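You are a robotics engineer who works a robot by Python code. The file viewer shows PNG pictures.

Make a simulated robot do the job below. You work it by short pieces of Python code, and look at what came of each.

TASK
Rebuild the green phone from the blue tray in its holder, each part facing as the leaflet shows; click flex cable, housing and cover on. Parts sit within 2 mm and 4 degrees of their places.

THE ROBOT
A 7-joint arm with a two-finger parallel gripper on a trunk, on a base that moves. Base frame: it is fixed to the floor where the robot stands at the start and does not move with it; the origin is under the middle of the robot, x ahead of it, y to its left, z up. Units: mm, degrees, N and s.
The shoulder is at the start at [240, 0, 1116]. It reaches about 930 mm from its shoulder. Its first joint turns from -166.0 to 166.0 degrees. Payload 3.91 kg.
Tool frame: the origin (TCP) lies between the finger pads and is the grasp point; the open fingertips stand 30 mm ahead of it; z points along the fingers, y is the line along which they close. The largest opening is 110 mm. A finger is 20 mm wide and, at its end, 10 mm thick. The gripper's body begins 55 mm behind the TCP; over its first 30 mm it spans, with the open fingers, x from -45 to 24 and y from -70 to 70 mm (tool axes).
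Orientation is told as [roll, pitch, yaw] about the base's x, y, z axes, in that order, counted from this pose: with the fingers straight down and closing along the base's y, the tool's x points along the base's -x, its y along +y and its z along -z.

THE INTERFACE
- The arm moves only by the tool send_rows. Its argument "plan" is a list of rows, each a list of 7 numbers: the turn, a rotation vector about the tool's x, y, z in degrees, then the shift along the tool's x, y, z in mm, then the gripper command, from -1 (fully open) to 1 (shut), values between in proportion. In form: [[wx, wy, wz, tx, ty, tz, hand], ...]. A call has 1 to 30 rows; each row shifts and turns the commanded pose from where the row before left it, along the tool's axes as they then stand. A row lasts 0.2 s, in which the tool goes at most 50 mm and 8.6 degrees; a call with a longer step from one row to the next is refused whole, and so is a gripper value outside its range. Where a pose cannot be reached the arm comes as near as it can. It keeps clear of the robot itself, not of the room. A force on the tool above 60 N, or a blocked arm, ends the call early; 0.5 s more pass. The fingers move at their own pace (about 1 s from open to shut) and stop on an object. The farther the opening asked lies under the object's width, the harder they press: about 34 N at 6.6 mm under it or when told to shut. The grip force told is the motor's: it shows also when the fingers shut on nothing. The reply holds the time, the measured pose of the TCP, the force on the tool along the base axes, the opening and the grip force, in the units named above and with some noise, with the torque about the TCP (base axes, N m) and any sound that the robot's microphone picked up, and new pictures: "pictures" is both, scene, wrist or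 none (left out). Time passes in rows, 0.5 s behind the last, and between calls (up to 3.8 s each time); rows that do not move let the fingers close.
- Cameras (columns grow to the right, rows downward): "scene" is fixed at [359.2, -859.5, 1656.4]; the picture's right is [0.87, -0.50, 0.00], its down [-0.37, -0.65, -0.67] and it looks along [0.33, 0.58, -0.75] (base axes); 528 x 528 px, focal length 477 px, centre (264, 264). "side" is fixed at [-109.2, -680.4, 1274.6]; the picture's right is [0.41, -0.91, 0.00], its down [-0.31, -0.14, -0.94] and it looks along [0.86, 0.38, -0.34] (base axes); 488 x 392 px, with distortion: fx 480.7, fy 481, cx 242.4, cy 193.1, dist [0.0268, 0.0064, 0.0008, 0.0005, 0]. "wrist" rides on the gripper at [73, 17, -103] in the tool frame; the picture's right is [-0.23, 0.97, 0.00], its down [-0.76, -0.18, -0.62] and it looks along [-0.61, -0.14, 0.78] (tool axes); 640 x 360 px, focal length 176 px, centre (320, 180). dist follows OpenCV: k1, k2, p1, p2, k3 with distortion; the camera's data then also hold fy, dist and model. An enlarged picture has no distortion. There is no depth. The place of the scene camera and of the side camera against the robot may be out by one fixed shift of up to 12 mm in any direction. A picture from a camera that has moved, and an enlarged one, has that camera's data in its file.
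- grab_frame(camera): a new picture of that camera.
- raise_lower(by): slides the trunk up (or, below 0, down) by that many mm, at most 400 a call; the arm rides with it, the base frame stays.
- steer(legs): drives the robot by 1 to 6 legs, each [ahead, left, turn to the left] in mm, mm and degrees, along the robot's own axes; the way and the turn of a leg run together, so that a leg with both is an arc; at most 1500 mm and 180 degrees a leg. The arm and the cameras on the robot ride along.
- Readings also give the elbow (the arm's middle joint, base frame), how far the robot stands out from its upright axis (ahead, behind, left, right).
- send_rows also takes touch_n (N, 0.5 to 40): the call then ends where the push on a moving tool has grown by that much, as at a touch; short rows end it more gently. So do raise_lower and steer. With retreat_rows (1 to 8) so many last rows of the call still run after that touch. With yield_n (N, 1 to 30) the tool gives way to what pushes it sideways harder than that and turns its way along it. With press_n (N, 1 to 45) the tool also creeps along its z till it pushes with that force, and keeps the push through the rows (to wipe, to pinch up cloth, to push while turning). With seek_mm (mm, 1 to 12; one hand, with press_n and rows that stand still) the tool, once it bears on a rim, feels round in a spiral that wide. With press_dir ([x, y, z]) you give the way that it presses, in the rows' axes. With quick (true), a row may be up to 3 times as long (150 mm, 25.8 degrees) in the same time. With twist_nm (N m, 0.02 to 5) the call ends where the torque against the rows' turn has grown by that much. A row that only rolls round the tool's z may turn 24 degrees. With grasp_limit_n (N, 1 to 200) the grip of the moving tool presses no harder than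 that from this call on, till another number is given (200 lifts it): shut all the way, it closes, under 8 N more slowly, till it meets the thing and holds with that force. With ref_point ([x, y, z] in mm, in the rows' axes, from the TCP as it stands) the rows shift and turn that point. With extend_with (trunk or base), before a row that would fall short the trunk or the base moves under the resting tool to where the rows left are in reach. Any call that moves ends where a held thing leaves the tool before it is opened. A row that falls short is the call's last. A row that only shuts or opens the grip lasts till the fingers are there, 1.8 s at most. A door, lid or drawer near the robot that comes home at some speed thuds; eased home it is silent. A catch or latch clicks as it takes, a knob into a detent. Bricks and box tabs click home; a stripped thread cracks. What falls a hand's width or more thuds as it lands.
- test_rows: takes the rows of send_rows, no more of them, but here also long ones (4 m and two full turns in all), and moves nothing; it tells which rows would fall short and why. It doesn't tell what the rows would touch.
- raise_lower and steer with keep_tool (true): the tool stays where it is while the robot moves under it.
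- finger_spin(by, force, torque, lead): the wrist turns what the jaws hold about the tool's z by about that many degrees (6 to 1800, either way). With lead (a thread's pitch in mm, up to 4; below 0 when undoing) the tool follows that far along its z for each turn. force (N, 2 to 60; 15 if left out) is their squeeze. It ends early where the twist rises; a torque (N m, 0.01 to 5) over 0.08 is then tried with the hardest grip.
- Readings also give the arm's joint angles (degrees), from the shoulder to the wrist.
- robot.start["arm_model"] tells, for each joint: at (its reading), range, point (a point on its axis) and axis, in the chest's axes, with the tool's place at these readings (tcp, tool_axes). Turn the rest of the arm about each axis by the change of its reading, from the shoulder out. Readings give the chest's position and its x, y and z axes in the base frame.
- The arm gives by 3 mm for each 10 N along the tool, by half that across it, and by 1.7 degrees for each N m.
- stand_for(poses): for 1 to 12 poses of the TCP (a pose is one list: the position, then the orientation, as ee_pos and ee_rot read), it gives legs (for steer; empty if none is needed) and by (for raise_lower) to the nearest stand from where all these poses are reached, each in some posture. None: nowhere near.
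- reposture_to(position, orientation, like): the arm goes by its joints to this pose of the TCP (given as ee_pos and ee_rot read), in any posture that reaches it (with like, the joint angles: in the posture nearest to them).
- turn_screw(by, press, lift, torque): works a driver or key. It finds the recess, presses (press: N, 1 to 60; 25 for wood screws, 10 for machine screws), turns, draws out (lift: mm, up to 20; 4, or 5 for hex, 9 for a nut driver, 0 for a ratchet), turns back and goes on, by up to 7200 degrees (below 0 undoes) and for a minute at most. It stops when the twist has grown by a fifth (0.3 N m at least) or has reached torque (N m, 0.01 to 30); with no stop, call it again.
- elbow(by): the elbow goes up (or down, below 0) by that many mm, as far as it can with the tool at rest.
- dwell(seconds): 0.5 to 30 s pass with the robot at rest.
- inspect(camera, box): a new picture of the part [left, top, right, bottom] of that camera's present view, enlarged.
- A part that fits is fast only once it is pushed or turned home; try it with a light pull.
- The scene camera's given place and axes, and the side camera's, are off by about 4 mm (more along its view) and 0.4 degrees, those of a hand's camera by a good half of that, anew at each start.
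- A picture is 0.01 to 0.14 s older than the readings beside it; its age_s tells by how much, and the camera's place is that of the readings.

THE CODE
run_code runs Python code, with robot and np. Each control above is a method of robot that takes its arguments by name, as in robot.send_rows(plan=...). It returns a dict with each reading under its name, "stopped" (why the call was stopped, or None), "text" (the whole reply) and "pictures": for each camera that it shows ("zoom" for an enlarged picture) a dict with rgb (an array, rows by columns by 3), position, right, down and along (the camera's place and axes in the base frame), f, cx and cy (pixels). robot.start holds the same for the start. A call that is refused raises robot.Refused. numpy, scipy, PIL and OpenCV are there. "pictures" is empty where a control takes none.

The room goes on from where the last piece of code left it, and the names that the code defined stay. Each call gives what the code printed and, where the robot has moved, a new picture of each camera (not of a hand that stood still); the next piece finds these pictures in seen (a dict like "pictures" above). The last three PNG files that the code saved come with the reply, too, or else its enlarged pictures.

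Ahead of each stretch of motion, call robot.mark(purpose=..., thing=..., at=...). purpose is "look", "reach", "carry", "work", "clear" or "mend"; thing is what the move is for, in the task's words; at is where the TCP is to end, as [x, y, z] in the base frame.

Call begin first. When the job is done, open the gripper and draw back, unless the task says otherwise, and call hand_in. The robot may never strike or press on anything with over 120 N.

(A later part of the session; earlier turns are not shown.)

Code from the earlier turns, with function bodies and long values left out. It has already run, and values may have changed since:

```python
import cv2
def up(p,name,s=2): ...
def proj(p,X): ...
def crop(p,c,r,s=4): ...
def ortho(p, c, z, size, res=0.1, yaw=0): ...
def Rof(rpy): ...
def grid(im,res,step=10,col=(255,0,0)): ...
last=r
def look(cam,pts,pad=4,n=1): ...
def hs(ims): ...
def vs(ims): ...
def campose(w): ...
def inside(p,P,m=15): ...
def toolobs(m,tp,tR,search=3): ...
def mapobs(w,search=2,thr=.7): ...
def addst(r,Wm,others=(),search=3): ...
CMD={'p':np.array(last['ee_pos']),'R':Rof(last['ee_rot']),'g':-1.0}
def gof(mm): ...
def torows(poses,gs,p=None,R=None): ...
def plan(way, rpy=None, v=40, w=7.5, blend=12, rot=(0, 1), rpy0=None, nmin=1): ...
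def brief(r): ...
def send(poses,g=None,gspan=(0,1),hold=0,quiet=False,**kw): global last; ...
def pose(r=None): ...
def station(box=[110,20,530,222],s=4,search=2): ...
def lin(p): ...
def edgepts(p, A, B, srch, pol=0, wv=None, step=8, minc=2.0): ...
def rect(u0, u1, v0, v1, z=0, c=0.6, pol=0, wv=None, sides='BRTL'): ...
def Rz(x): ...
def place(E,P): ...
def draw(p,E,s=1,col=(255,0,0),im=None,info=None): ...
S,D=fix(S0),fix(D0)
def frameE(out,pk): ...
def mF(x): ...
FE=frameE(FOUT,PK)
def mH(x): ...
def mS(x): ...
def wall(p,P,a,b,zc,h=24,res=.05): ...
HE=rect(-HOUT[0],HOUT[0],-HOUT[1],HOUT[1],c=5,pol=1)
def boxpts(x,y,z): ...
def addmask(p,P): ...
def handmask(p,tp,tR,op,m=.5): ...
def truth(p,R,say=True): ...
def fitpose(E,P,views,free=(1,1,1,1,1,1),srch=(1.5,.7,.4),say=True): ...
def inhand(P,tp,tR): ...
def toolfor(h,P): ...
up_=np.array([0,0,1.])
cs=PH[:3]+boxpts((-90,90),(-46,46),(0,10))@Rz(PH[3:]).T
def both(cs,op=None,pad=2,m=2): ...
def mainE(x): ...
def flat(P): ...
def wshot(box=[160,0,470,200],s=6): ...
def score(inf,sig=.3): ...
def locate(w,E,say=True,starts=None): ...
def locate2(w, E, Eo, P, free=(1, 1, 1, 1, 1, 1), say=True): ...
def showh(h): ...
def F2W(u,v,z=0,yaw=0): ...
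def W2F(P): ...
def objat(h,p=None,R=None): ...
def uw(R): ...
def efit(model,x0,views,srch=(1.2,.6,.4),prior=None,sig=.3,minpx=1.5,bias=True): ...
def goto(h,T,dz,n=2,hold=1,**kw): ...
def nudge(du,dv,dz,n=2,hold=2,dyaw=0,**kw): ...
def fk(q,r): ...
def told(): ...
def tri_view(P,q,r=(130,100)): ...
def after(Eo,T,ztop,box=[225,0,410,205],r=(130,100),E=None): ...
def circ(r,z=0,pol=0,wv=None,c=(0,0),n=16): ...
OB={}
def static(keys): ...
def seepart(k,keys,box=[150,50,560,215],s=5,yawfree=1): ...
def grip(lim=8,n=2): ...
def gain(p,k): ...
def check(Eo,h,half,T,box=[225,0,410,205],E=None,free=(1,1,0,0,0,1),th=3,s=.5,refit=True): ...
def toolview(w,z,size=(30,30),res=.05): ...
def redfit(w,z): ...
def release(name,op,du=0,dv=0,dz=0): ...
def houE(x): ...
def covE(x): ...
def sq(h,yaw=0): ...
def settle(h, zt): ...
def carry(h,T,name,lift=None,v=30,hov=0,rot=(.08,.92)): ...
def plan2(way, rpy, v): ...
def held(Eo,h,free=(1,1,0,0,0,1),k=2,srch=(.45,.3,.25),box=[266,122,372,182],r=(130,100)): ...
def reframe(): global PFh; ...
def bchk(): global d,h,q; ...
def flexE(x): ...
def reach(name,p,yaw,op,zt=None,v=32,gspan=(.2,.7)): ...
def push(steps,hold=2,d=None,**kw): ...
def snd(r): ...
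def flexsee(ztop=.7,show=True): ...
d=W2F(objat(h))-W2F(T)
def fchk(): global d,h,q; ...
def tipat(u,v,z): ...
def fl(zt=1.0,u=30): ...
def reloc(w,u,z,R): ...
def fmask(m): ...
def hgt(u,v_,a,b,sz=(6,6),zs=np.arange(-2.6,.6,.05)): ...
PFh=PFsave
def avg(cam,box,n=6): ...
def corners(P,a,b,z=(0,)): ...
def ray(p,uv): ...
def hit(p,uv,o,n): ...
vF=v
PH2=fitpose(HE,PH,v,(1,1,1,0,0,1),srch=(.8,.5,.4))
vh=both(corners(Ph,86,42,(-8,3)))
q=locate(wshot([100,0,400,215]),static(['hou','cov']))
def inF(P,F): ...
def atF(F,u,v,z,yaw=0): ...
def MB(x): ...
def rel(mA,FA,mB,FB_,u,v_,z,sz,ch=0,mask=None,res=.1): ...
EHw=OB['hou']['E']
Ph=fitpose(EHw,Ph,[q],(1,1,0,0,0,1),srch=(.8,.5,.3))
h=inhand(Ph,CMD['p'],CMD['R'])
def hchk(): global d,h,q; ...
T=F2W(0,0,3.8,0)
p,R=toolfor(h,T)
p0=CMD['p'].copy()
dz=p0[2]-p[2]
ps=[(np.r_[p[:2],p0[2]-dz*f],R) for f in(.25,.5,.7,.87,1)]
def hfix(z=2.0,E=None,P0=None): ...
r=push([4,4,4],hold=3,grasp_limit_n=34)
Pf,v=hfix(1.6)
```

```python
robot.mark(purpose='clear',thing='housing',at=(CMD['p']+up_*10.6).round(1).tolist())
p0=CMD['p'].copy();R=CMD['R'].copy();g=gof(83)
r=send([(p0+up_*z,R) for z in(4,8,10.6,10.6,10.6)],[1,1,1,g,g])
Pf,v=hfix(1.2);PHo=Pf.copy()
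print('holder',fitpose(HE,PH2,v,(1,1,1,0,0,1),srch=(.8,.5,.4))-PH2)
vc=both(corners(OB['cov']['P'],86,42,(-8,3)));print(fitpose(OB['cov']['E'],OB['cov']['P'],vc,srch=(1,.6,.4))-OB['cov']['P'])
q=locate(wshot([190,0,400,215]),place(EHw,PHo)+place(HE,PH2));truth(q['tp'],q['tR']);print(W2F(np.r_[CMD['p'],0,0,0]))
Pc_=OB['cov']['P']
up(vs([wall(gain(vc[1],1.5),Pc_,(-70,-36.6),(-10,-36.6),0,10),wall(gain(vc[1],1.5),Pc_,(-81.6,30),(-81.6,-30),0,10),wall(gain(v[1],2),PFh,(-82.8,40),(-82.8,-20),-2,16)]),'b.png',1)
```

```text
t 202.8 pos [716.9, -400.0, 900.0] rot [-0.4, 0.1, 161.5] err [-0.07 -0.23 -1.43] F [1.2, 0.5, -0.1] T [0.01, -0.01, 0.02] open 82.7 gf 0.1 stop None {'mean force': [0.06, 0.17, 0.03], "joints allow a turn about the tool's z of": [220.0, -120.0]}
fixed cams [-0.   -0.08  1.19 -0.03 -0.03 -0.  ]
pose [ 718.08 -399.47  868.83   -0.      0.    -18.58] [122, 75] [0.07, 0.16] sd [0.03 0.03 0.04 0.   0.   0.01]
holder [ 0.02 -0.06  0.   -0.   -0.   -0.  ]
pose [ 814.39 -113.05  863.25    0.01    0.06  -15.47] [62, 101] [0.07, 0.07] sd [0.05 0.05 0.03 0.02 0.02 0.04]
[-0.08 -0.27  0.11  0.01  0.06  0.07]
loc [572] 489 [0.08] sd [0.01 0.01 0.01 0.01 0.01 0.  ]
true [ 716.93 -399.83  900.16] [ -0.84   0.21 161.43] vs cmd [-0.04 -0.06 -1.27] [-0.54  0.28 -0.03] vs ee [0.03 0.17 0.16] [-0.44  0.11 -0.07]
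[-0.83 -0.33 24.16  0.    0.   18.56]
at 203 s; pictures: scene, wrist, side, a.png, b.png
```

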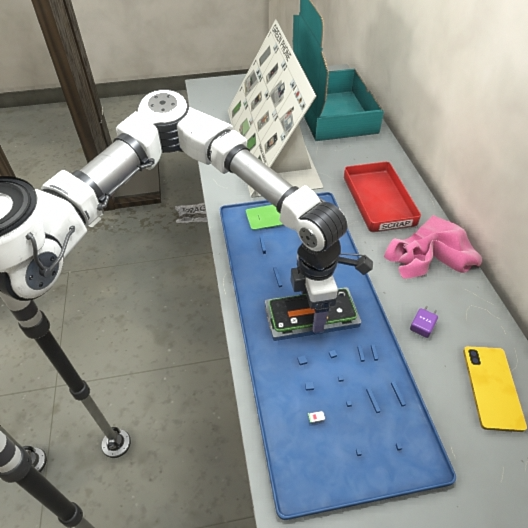

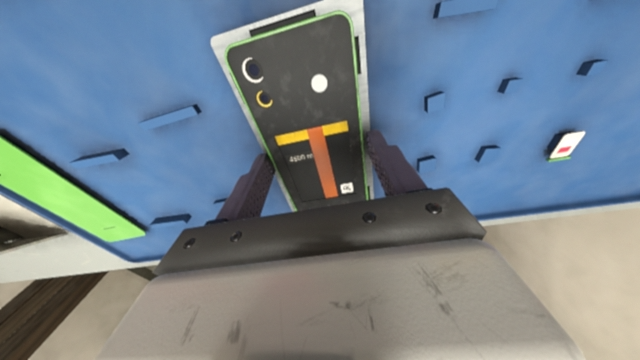

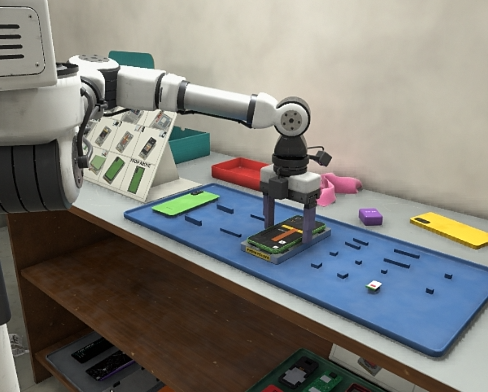

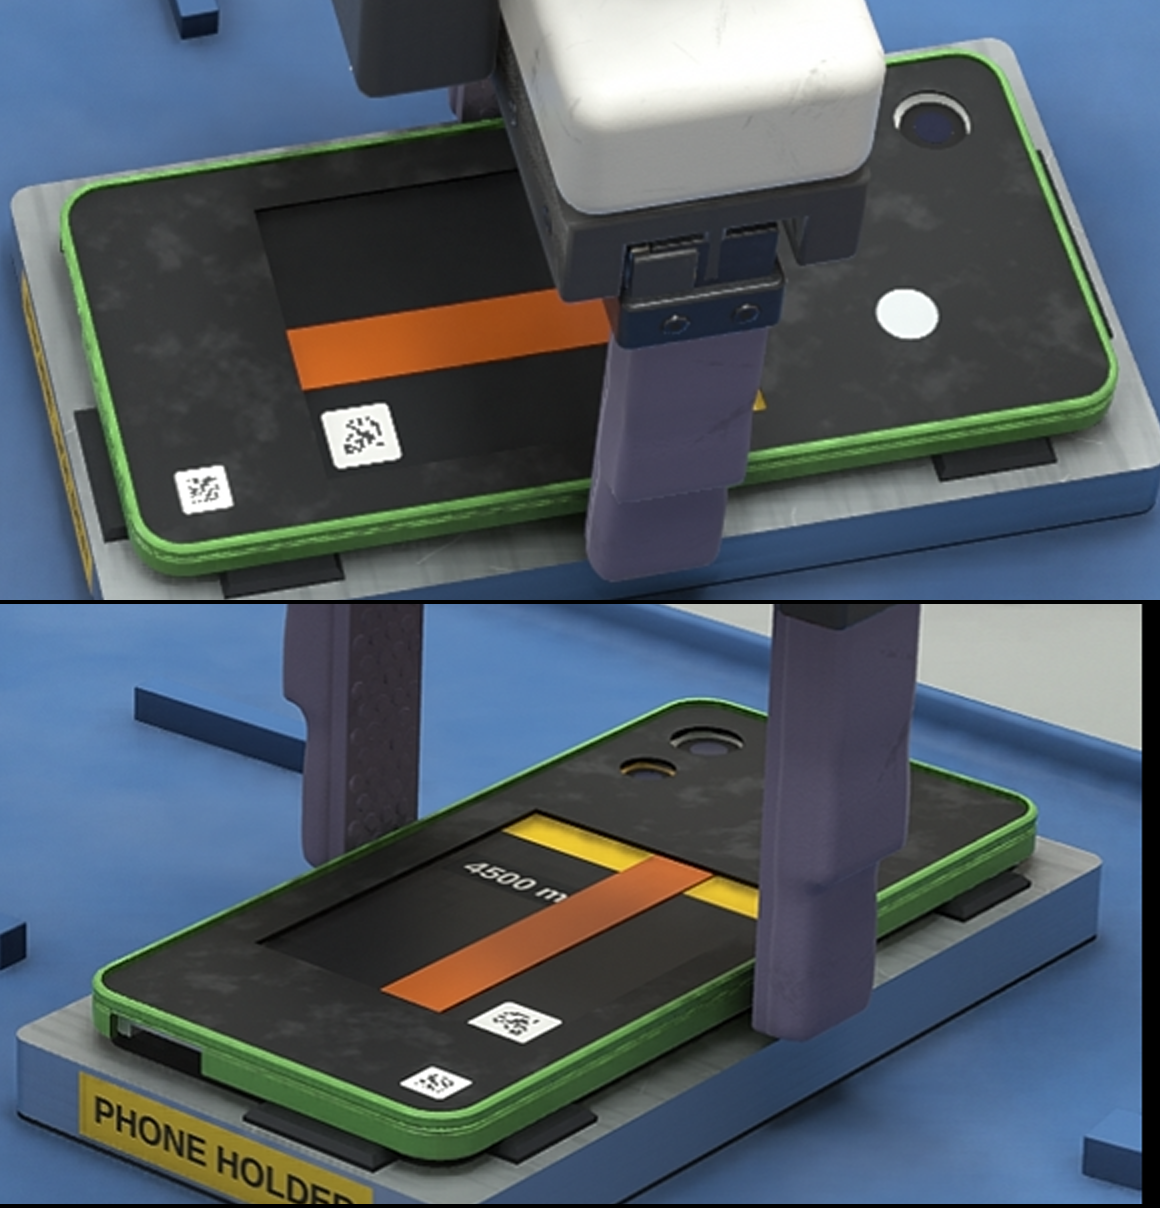

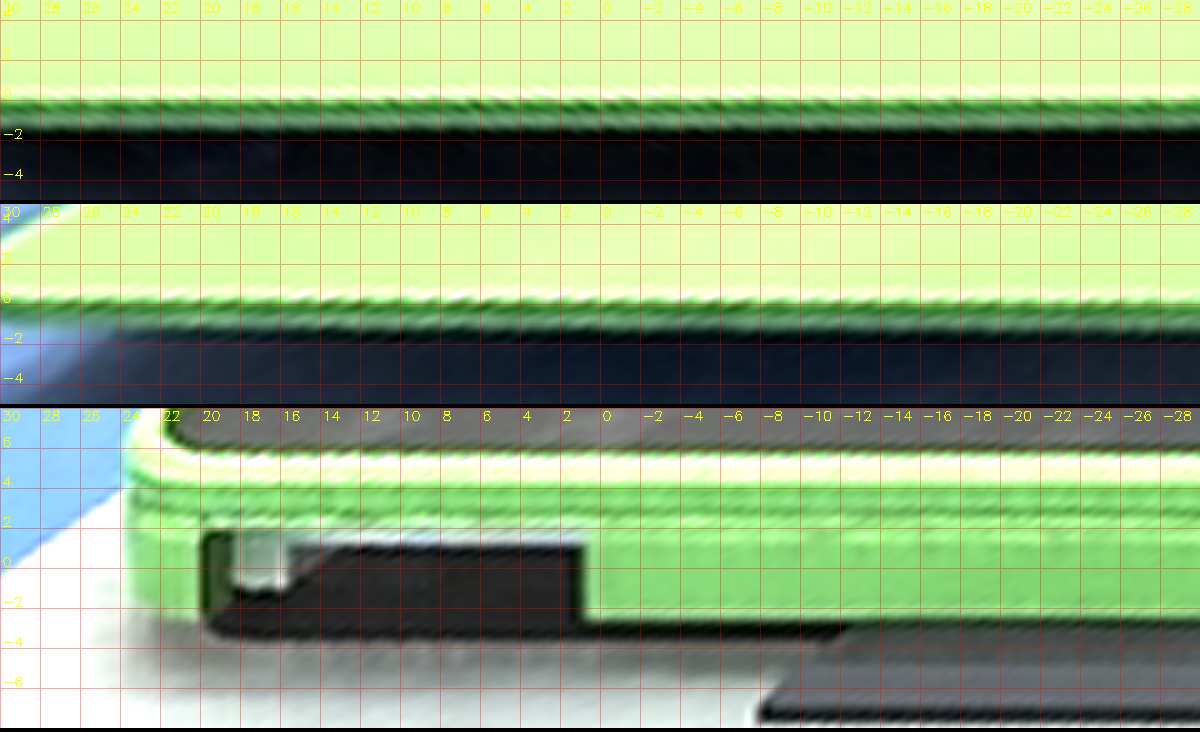

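```python
CMD['R']=Rof([-.36,.08,161.45])
up(hs([grid(ortho(m,Pc_,863,(200,200),.3,Pc_[5]),.3,10) for m in(S,D)]),'a.png',1)
```

```text
at 203 s; pictures: a.png
```

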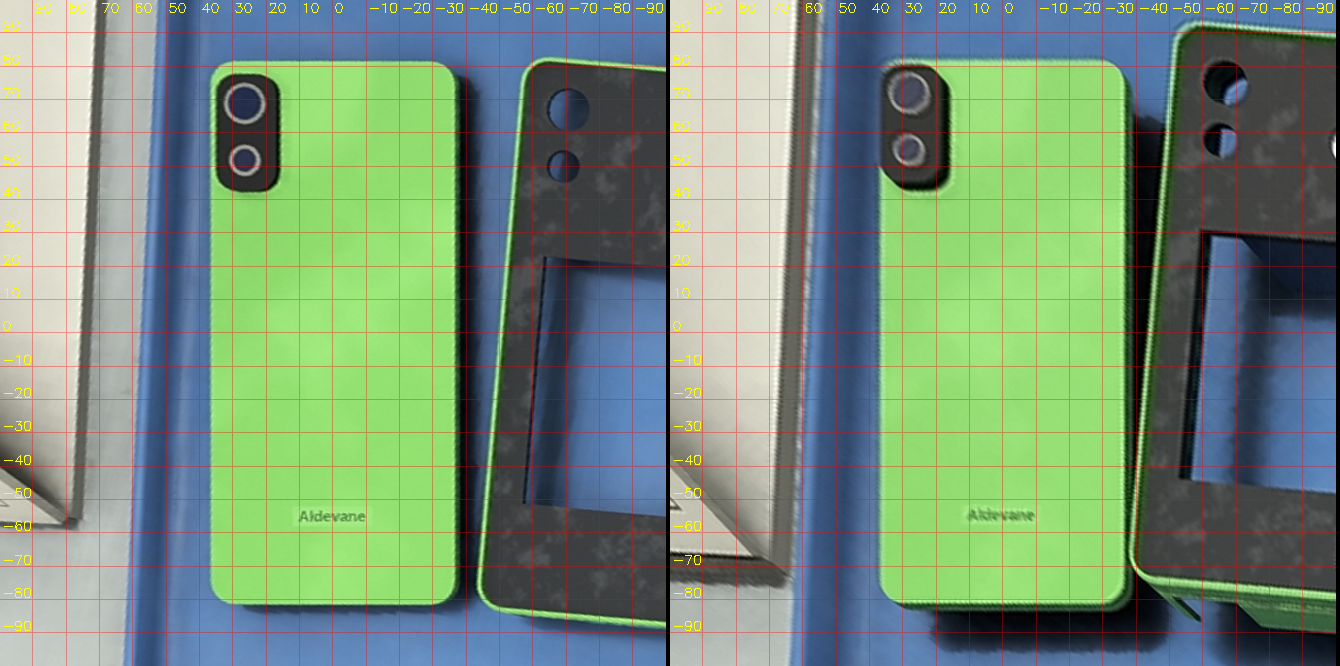

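```python
Rc_=Rz(Pc_[3:]);cw=lambda u,v,z:Pc_[:3]+Rc_@[u,v,z]
pts=[cw(u,v_,z) for u,z in((-70,-12),(120,260),(80,-12)) for v_ in(60,100)]
vl=[look('scene',pts),look('side',pts)]
E=[(cw(-50,v_,-10),cw(110,v_-8,251)) for v_ in(80,90,100)]
up(hs([draw(m,E) for m in vl]),'a.png',1)
tp,tR=CMD['p'],CMD['R'];pts=tp+boxpts((-60,100),(-90,90),(-300,0))@tR.T
vg=[look('scene',pts),look('side',pts)]
E=[]
for z in(-85,-110):
    E+=[(tp+tR@[x0,y0,z],tp+tR@[x1,y1,z]) for (x0,y0,x1,y1) in((-30,-60,-30,60),(-30,60,24,60),(24,60,24,-60),(24,-60,-30,-60))]
up(hs([draw(m,E) for m in vg]),'b.png',1)
```

```text
at 203 s; pictures: a.png, b.png
```

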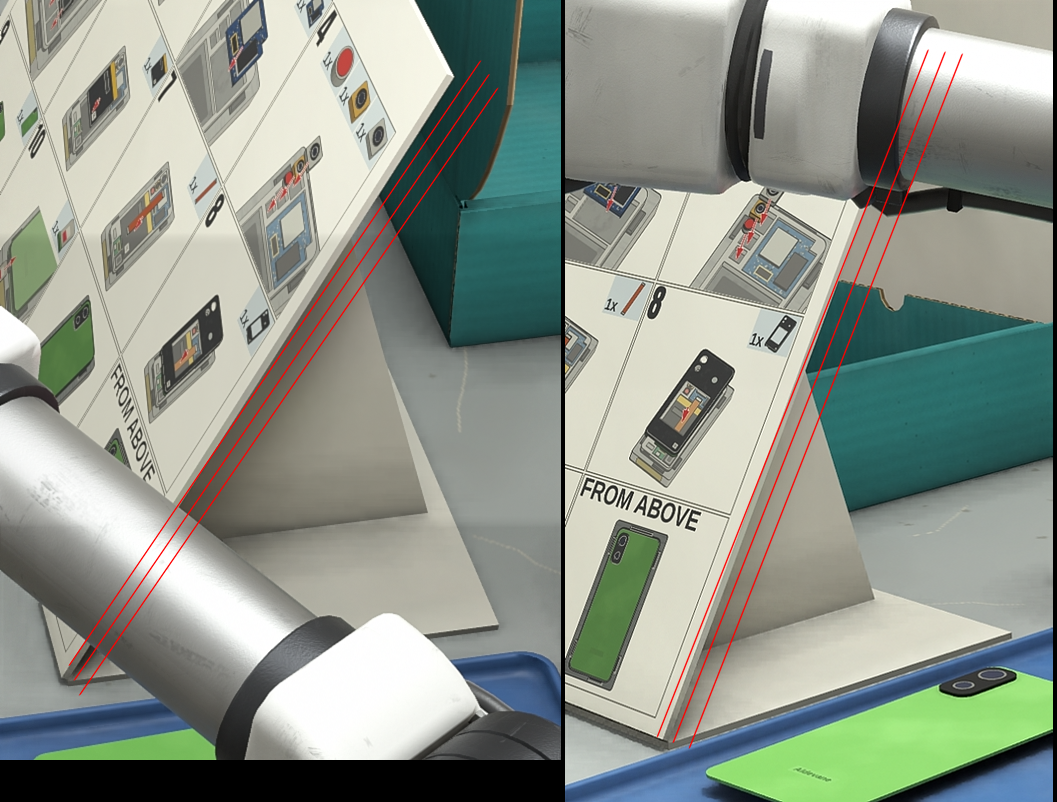

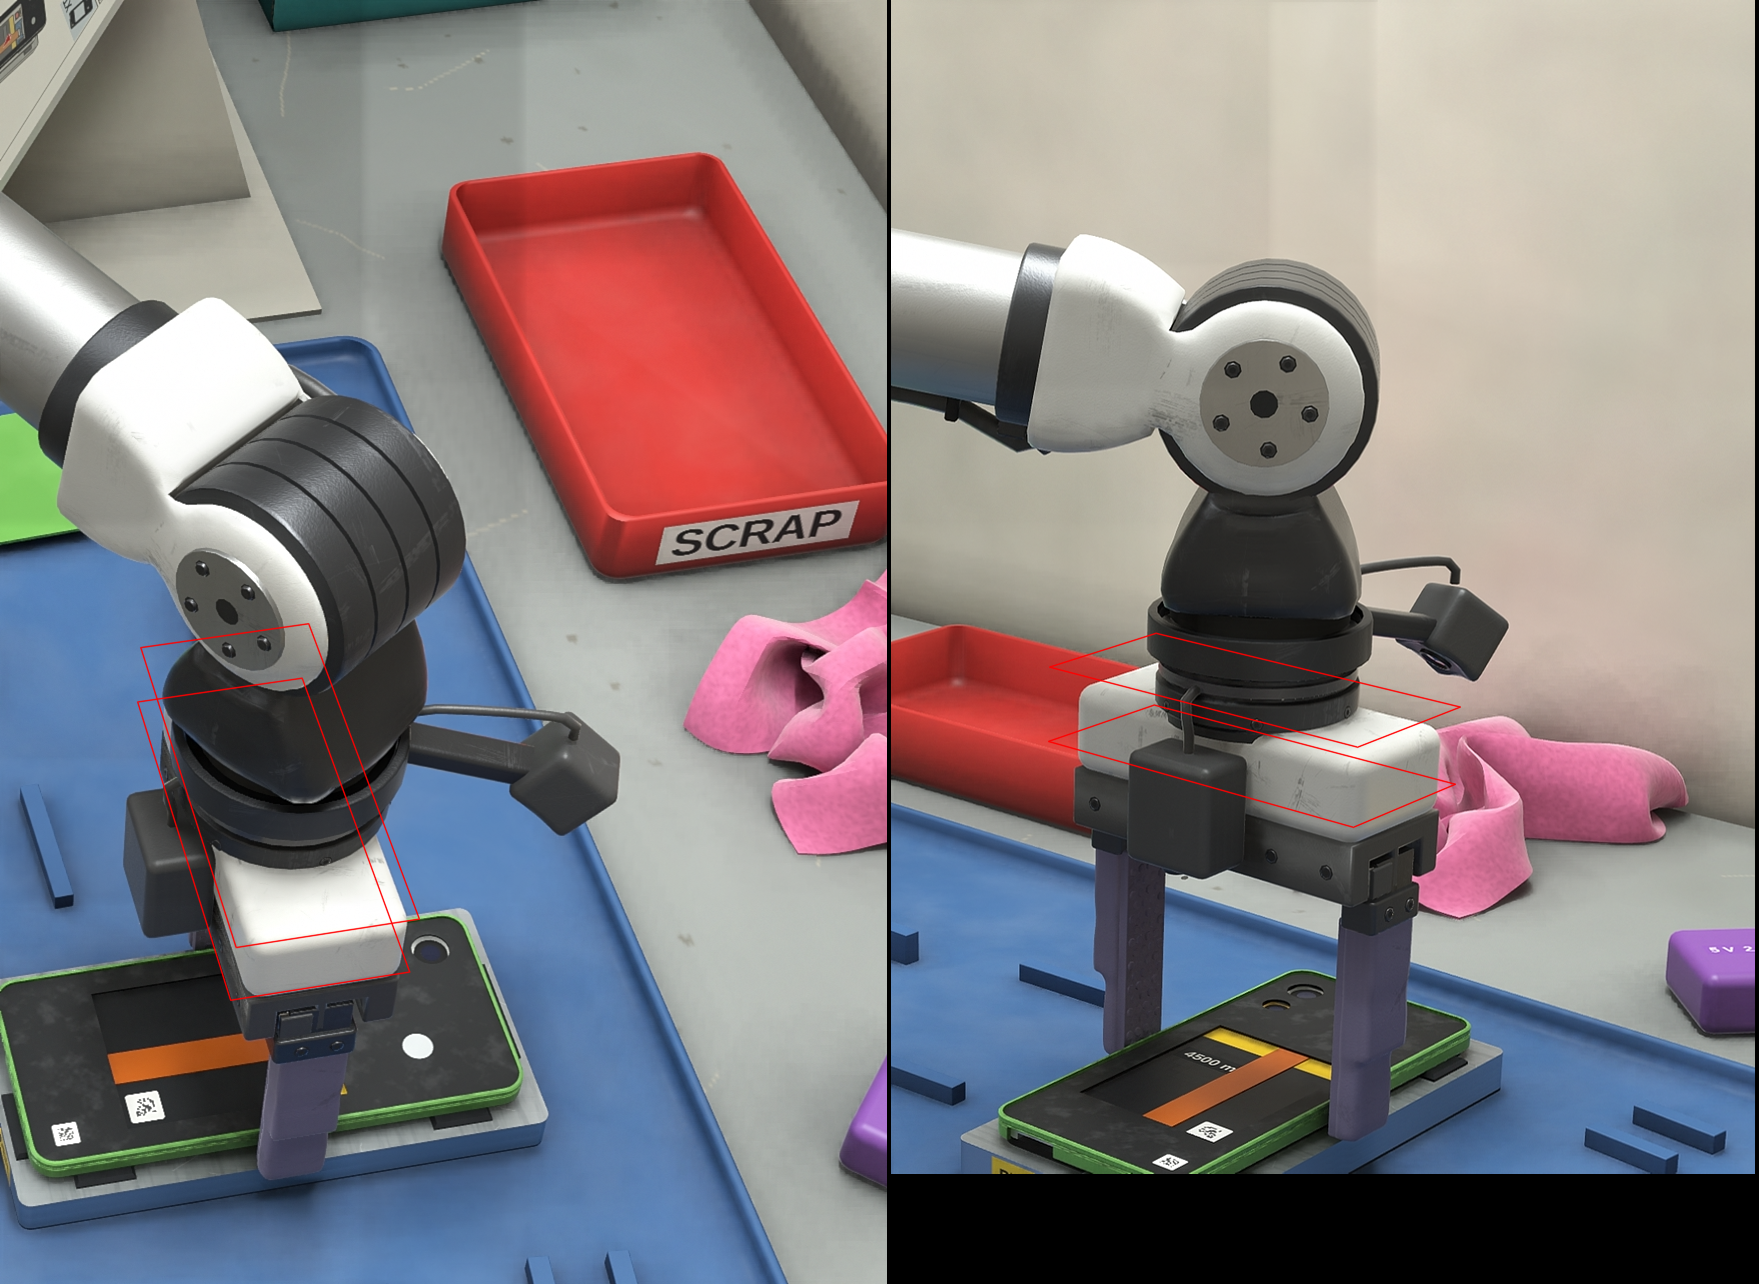

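```python
P=OB['cov']['P'];yw=P[5]+180;R=Rof([0,0,yw])
p=np.r_[P[:2],863.17-1.7+30]-R@[0,.2,0]
r=reach('cover',p,yw,80.5,v=38)
EC=OB['cov']['E']
def covsee():
    global q,h
    w=wshot([190,0,400,215]);q=locate(w,place(EC,OB['cov']['P']));truth(q['tp'],q['tR'])
    h=inhand(OB['cov']['P'],CMD['p'],CMD['R']);showh(h)
    v=both(corners(OB['cov']['P'],86,55,(-8,13)));print(fitpose(EC,OB['cov']['P'],v,srch=(1,.6,.4))-OB['cov']['P'])
    up(hs([cv2.resize(draw(q,place(EC,OB['cov']['P'])),None,fx=.55,fy=.55,interpolation=cv2.INTER_AREA),vs([crop(m,proj(m,OB['cov']['P'][:3]),(200,100),1.8)['rgb'] for m in v])]),'a.png',1);return v
v=covsee()
```

```text
13 every row is in reach
t 205.7 pos [813.4, -111.0, 892.7] rot [-0.1, -0.2, 164.5] err [-1.12  1.58  1.23] F [0.9, -0.6, 1.7] T [0.1, -0.04, 0.02] open 82.7 gf 0.1 stop None {"joints allow a turn about the tool's z of": [180.0, -170.0]}
loc [361] 340 [0.04] sd [0.01 0.04 0.02 0.06 0.02 0.  ]
true [ 812.74 -109.59  893.61] [  0.09  -0.05 164.52] vs cmd [-1.77  2.99  2.14] [ 0.09 -0.05  0.05] vs ee [-0.66  1.41  0.91] [0.19 0.15 0.02]
in hand [ 2.53  2.56 30.47] [  0.09  -0.05 179.95]
pose [ 814.33 -113.03  863.23    0.01    0.08  -15.46] [89, 68] [0.04, 0.04] sd [0.04 0.04 0.03 0.02 0.02 0.03]
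[-0.13 -0.25  0.09  0.01  0.08  0.08]
at 206 s; pictures: scene, wrist, side, a.png
```

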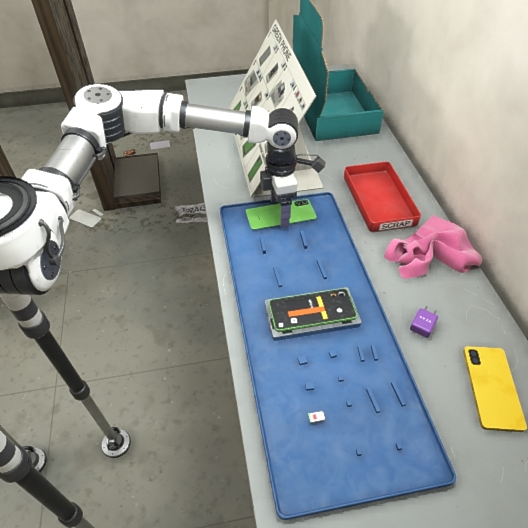

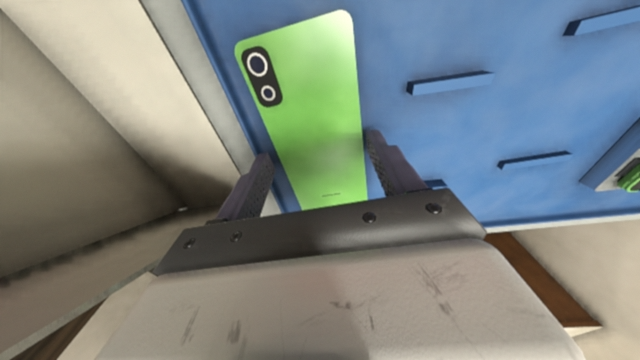

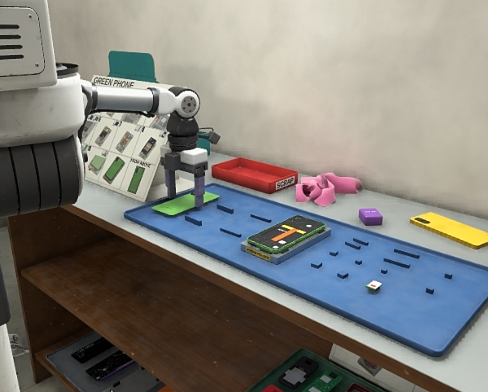

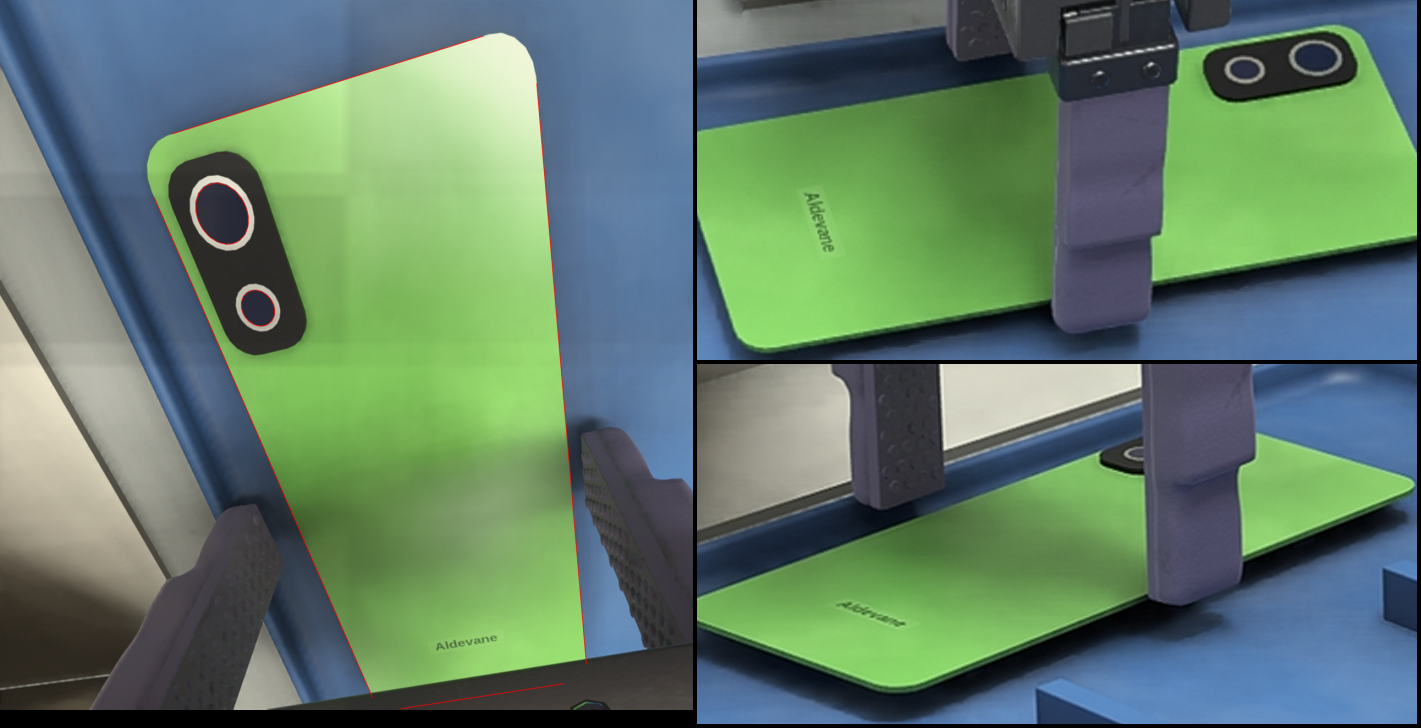

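```python
r=settle(h,28.2)
v=covsee()
# fingertip height from the fixed cameras: lower edge of the left finger's pad, and of the right finger's outer face
tp,tR=CMD['p'],CMD['R'];op=last['opening']
E=[(tp+tR@[-10,.2-op/2,30],tp+tR@[10,.2-op/2,30]),(tp+tR@[-10,.2-op/2,30],tp+tR@[-10,.2-op/2,10]),(tp+tR@[10,.2-op/2,30],tp+tR@[10,.2-op/2,10]),(tp+tR@[-10,.2+op/2,30],tp+tR@[-10,.2+op/2,10]),(tp+tR@[-10,.2+op/2,30],tp+tR@[-10,10.2+op/2,30]),(tp+tR@[-10,10.2+op/2,30],tp+tR@[10,10.2+op/2,30])]
up(vs([hs([draw(crop(gain(m,1.5),proj(m,tp+tR@[0,s*(op/2+3),27]),(55,40),6),E) for s in(-1,1)]) for m in v]),'b.png',1)
```

```text
t 206.8 pos [815.5, -115.5, 889.6] rot [-0.2, -0.3, 164.8] err [ 0.95 -2.96 -1.74] F [0.2, -0.1, 0.5] T [0.0, 0.0, 0.01] open 79.6 gf 0.1 stop None {"joints allow a turn about the tool's z of": [190.0, -170.0]}
loc [332] 311 [0.05] sd [0.01 0.04 0.03 0.07 0.03 0.  ]
true [ 815.77 -113.51  890.06] [  0.14  -0.24 164.88] vs cmd [ 1.21 -0.97 -1.28] [ 0.04 -0.19  0.36] vs ee [0.27 1.99 0.46] [0.34 0.06 0.08]
in hand [-1.34 -0.44 26.92] [  0.14  -0.24 179.59]
pose [ 814.33 -113.03  863.23    0.01    0.08  -15.45] [88, 63] [0.05, 0.05] sd [0.04 0.04 0.04 0.02 0.02 0.03]
[-0.13 -0.25  0.09  0.01  0.08  0.08]
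at 207 s; pictures: scene, wrist, side, a.png, b.png
```

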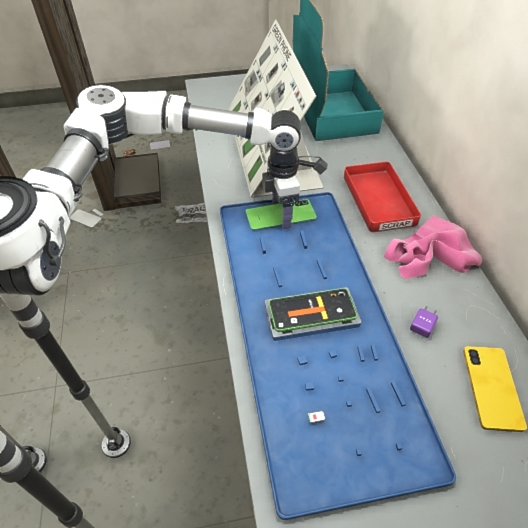

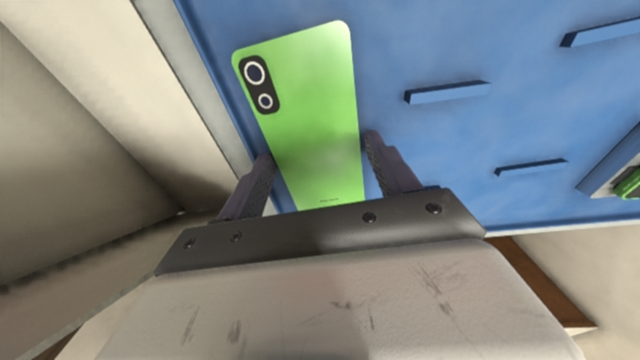

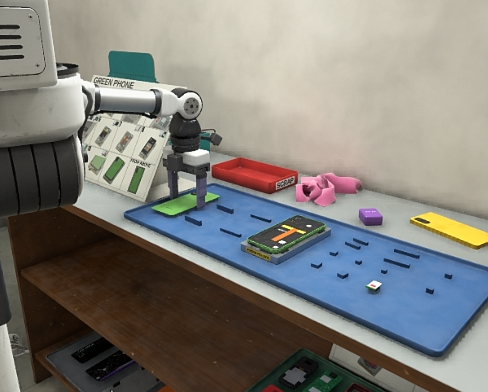

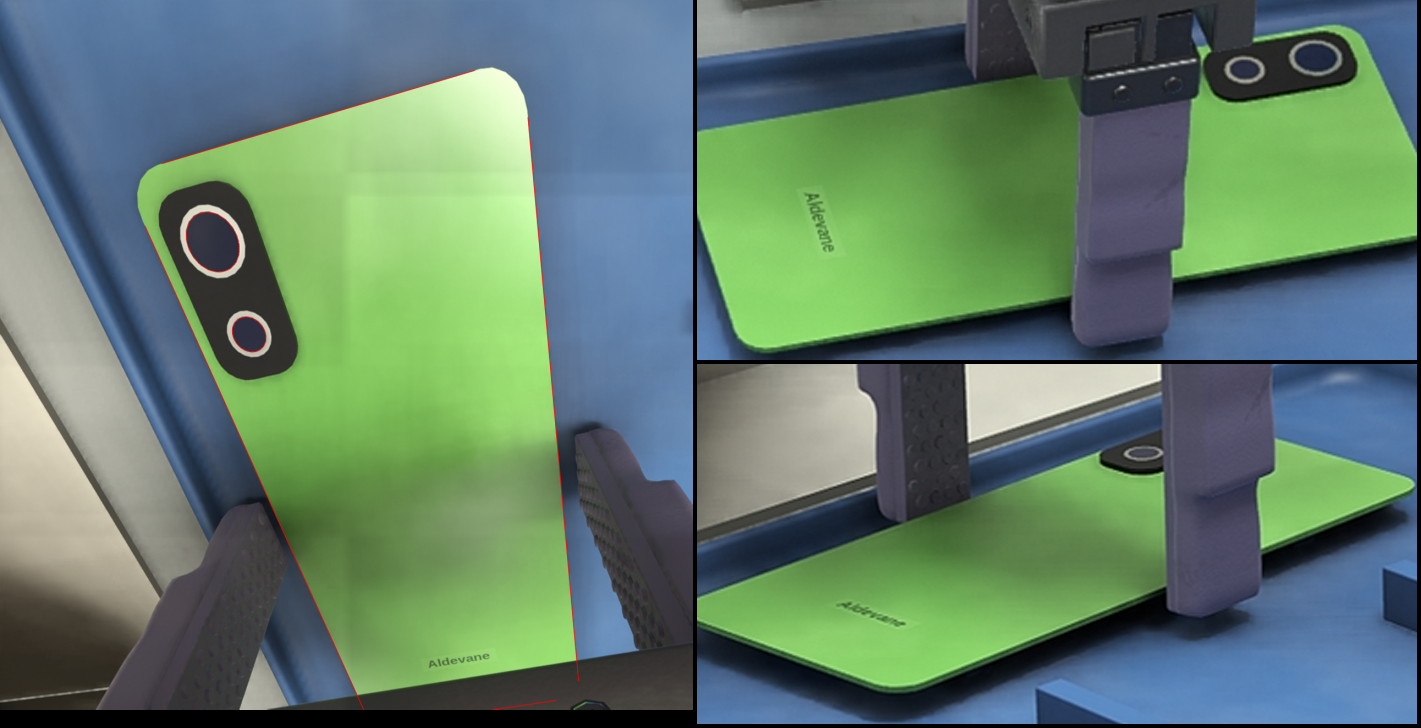

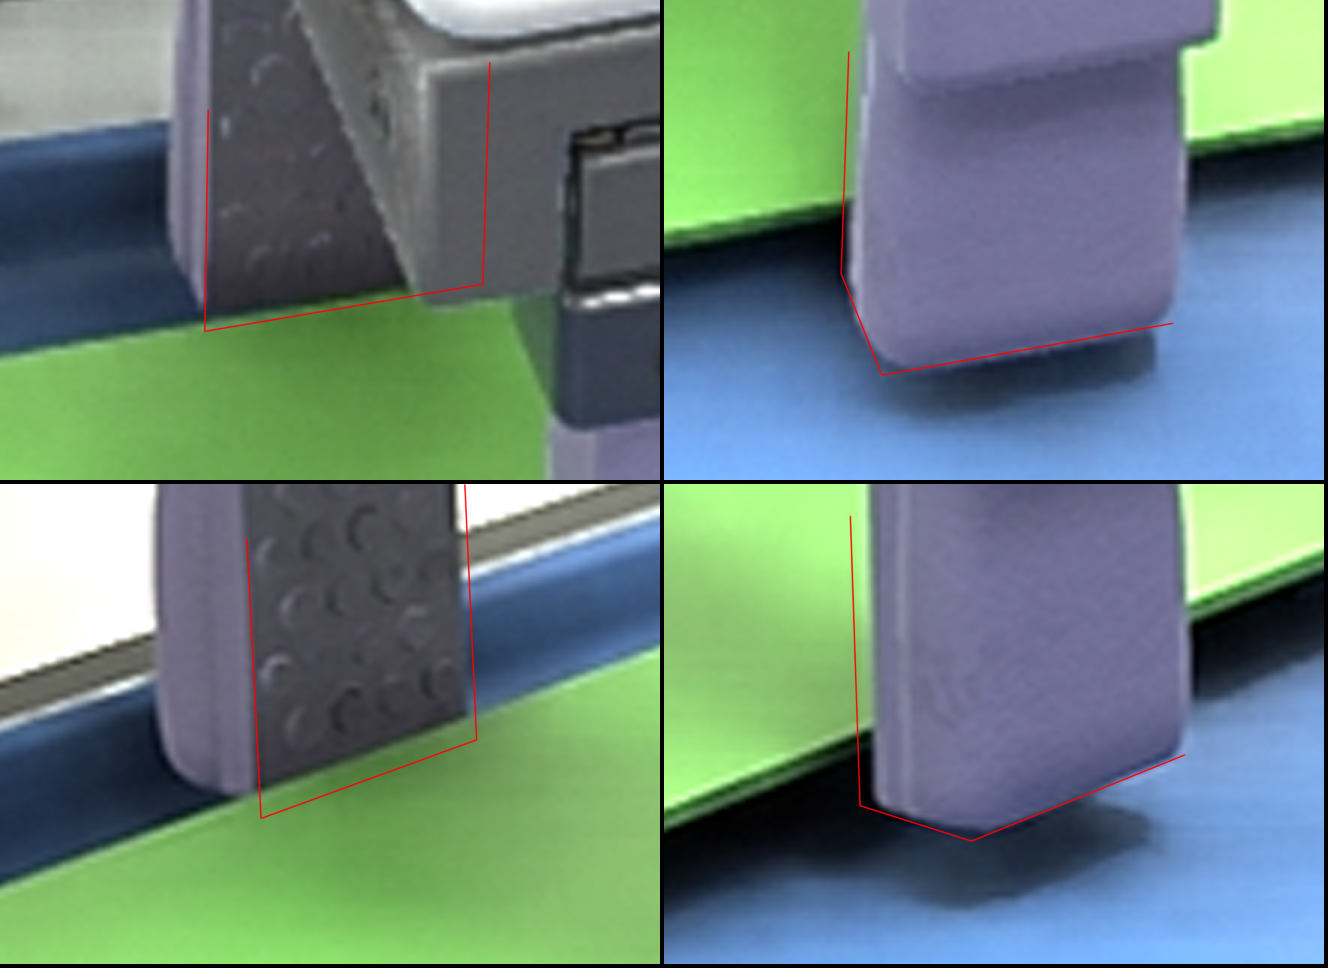

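```python
r=grip(10)
w=wshot([190,0,400,215]);v=both(corners(OB['cov']['P'],86,55,(-8,13)))
Pf=fitpose(EC,OB['cov']['P'],v,srch=(1.5,.7,.4));showh(inhand(Pf,CMD['p'],CMD['R']))
P=fitpose(EC,Pf,[w],(1,1,.2,.1,.2,1),srch=(1,.5,.3));h=inhand(P,CMD['p'],CMD['R']);showh(h)
vv=both(np.r_[cs,corners(PHo,85,40,(3,))]);PHo=fitpose(EHw,PHo,vv,srch=(.8,.5,.3));print('housing',W2F(PHo));vHo=vv
up(vs([wall(gain(m,k),PFh,(uu,36),(uu,0),-2,14,.03) for m,k,uu in((vv[1],2,-82.9),(vv[1],2,-80.8),(vF[1],2,-80.8))]),'a.png',1)
```

```text
t 208.2 pos [815.3, -115.5, 889.7] rot [-0.2, -0.3, 164.8] err [-0.47 -1.99 -0.36] F [0.1, -1.0, -0.1] T [0.01, 0.0, 0.0] open 72.4 gf 9.0 stop None {'mean force': [-0.14, 0.09, -0.1], "joints allow a turn about the tool's z of": [190.0, -170.0]}
pose [ 814.26 -113.72  863.24   -0.01    0.08  -15.25] [88, 64] [0.05, 0.05] sd [0.04 0.04 0.04 0.02 0.02 0.03]
in hand [-1.29  0.53 26.83] [  0.12  -0.16 179.87]
pose [ 814.52 -113.52  863.07    0.      0.01  -15.32] [304] [0.04] sd [0.   0.01 0.03 0.08 0.02 0.  ]
in hand [-1.09  0.26 26.99] [  0.14  -0.23 179.8 ]
pose [ 717.8  -399.85  877.18   -0.03   -0.01  -18.54] [164, 127] [0.08, 0.13] sd [0.02 0.02 0.02 0.02 0.01 0.02]
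housing [-0.01 -0.07  1.19 -0.03 -0.01  0.02]
at 208 s; pictures: scene, wrist, side, a.png
```

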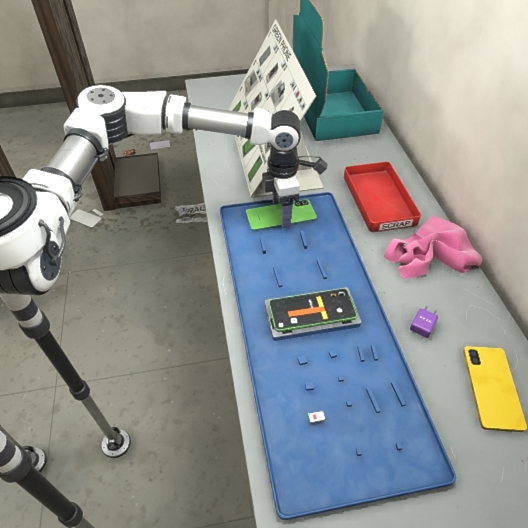

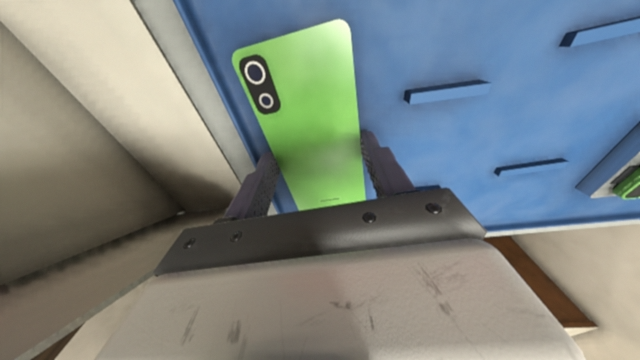

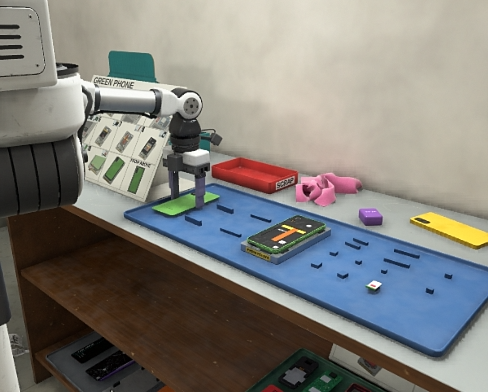

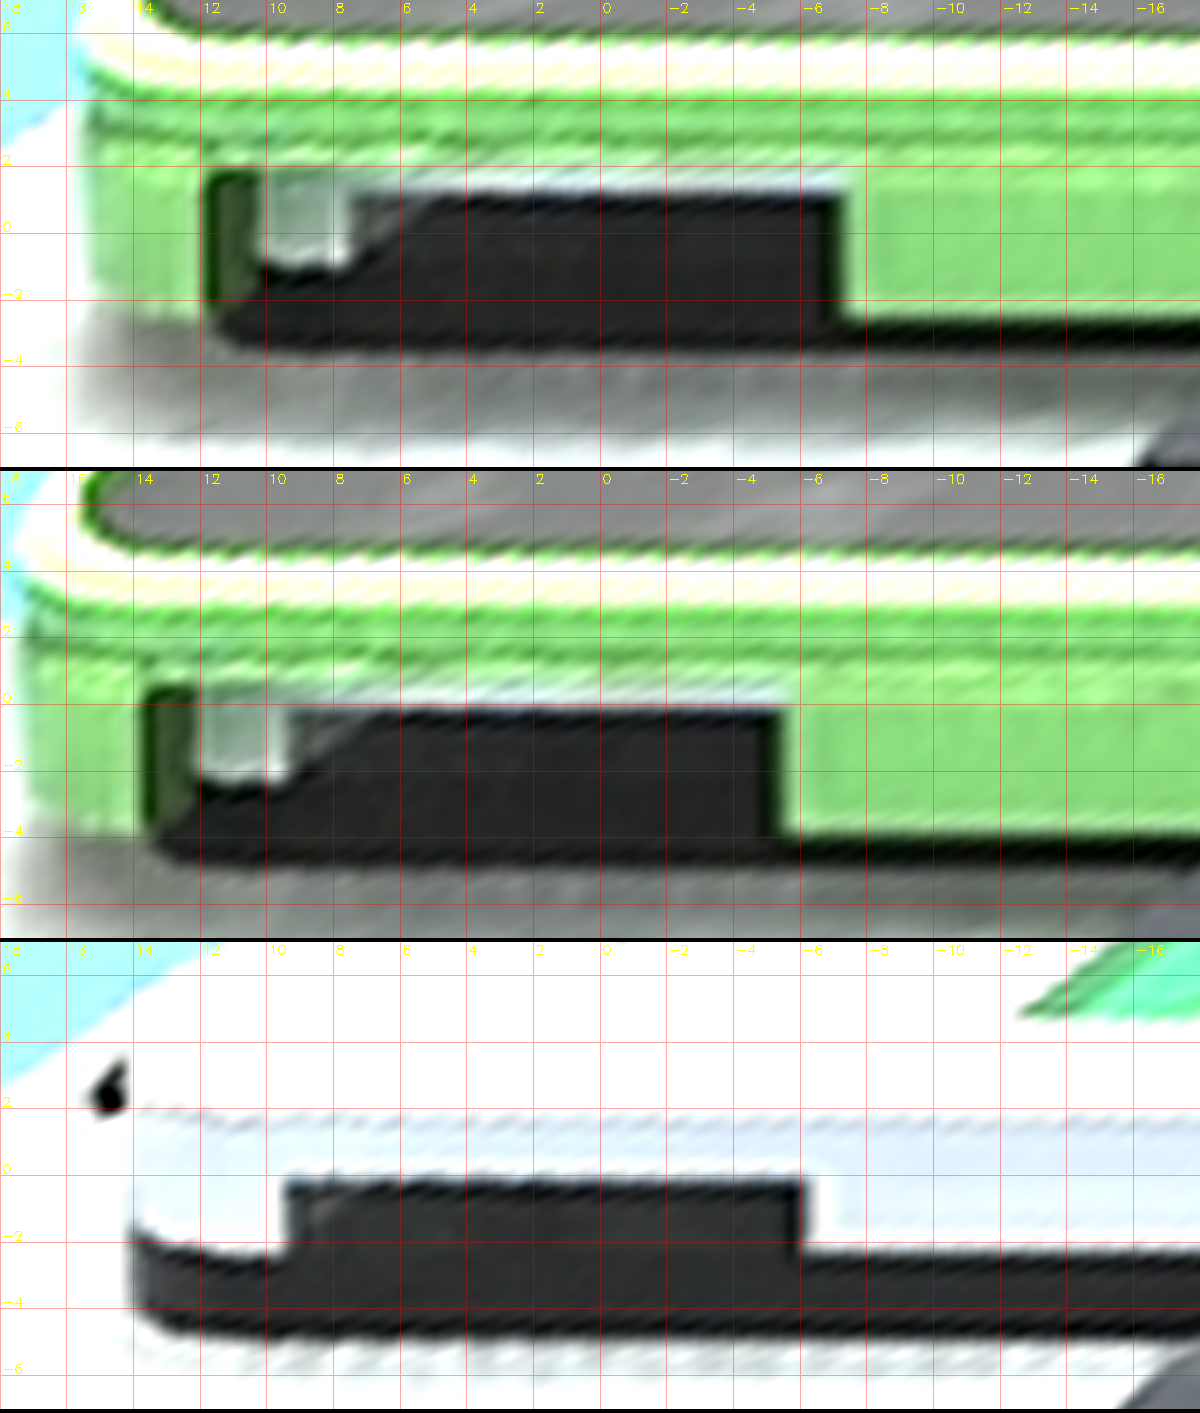

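```python
T=F2W(0,-.07,5.5,0.01)
r=carry(h,T,'cover',lift=PFh[2]+27+20,hov=4,v=34)
def cchk():
    global h,q,d,Pf
    w=wshot([190,0,400,215]);P=fitpose(EC,objat(h),[w],(1,1,.2,.1,.3,1),srch=(1,.5,.3),say=False);h=inhand(P,w['tp'],w['tR']);showh(h)
    addmask(w,P[:3]+boxpts((-82,82),(-37,37),(-1.5,.2))@Rz(P[3:]).T)
    E=place(HE,PH2)
    e0=np.array(last['ee_pos'])+[.5,.8,.5]-w['tp']
    q=locate(w,E,starts=[(e0,(2.5,1.5,.8,.4,.3)),((0,0,0),(2.5,1.5,.8,.4,.3))]);P=objat(h,q['tp'],q['tR']);print('wrist',W2F(P))
    v=both(np.r_[cs,corners(P,85,40,(2,))]);best=None
    for P0 in(P,objat(h,w['tp']+e0,Rof(last['ee_rot']))):
        x,inf=efit(lambda x:[place(EC,x)]*2,P0,v,srch=(1.5,.8,.4,.3),prior=[3]*6)
        if best is None or score(inf)>best[0]:best=(score(inf),x,inf)
    Pf=best[1];print('fixed cams',W2F(Pf),best[0],best[2]['n'],best[2]['med'])
    tp,tR=toolfor(h,Pf);truth(tp,tR);d=W2F(Pf)-W2F(T)
    up(hs([cv2.resize(draw(q,E+place(EC,P)),None,fx=.55,fy=.55,interpolation=cv2.INTER_AREA),vs([draw(crop(m,proj(m,PFh[:3]),(290,150),1.4),place(EC[:4],Pf)) for m in v])]),'a.png',1);return v
v=cchk()
```

```text
14 every row is in reach
t 211.5 pos [716.9, -403.1, 911.1] rot [-0.1, -0.4, 161.2] err [-2.15 -3.18 -1.38] F [0.6, -0.3, -0.2] T [-0.02, 0.0, -0.01] open 72.4 gf 9.1 stop None {"joints allow a turn about the tool's z of": [220.0, -120.0]}
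in hand [-1.07  0.25 27.04] [ -0.06  -0.28 179.8 ]
loc [286] 286 [0.04] sd [0.02 0.08 0.07 0.08 0.03 0.01]
wrist [-1.96 -2.23  9.42 -0.07 -0.05 -0.41]
fixed cams [-1.76 -2.29  9.46 -0.17  0.06 -0.34] 165 [88, 87] [0.07, 0.1]
true [ 716.69 -401.51  912.48] [  0.1   -0.34 161.31] vs cmd [-2.35 -1.6   0.  ] [-0.03 -0.12 -0.34] vs ee [-0.21  1.59  1.38] [0.2  0.06 0.11]
at 212 s; pictures: scene, wrist, side, a.png
```

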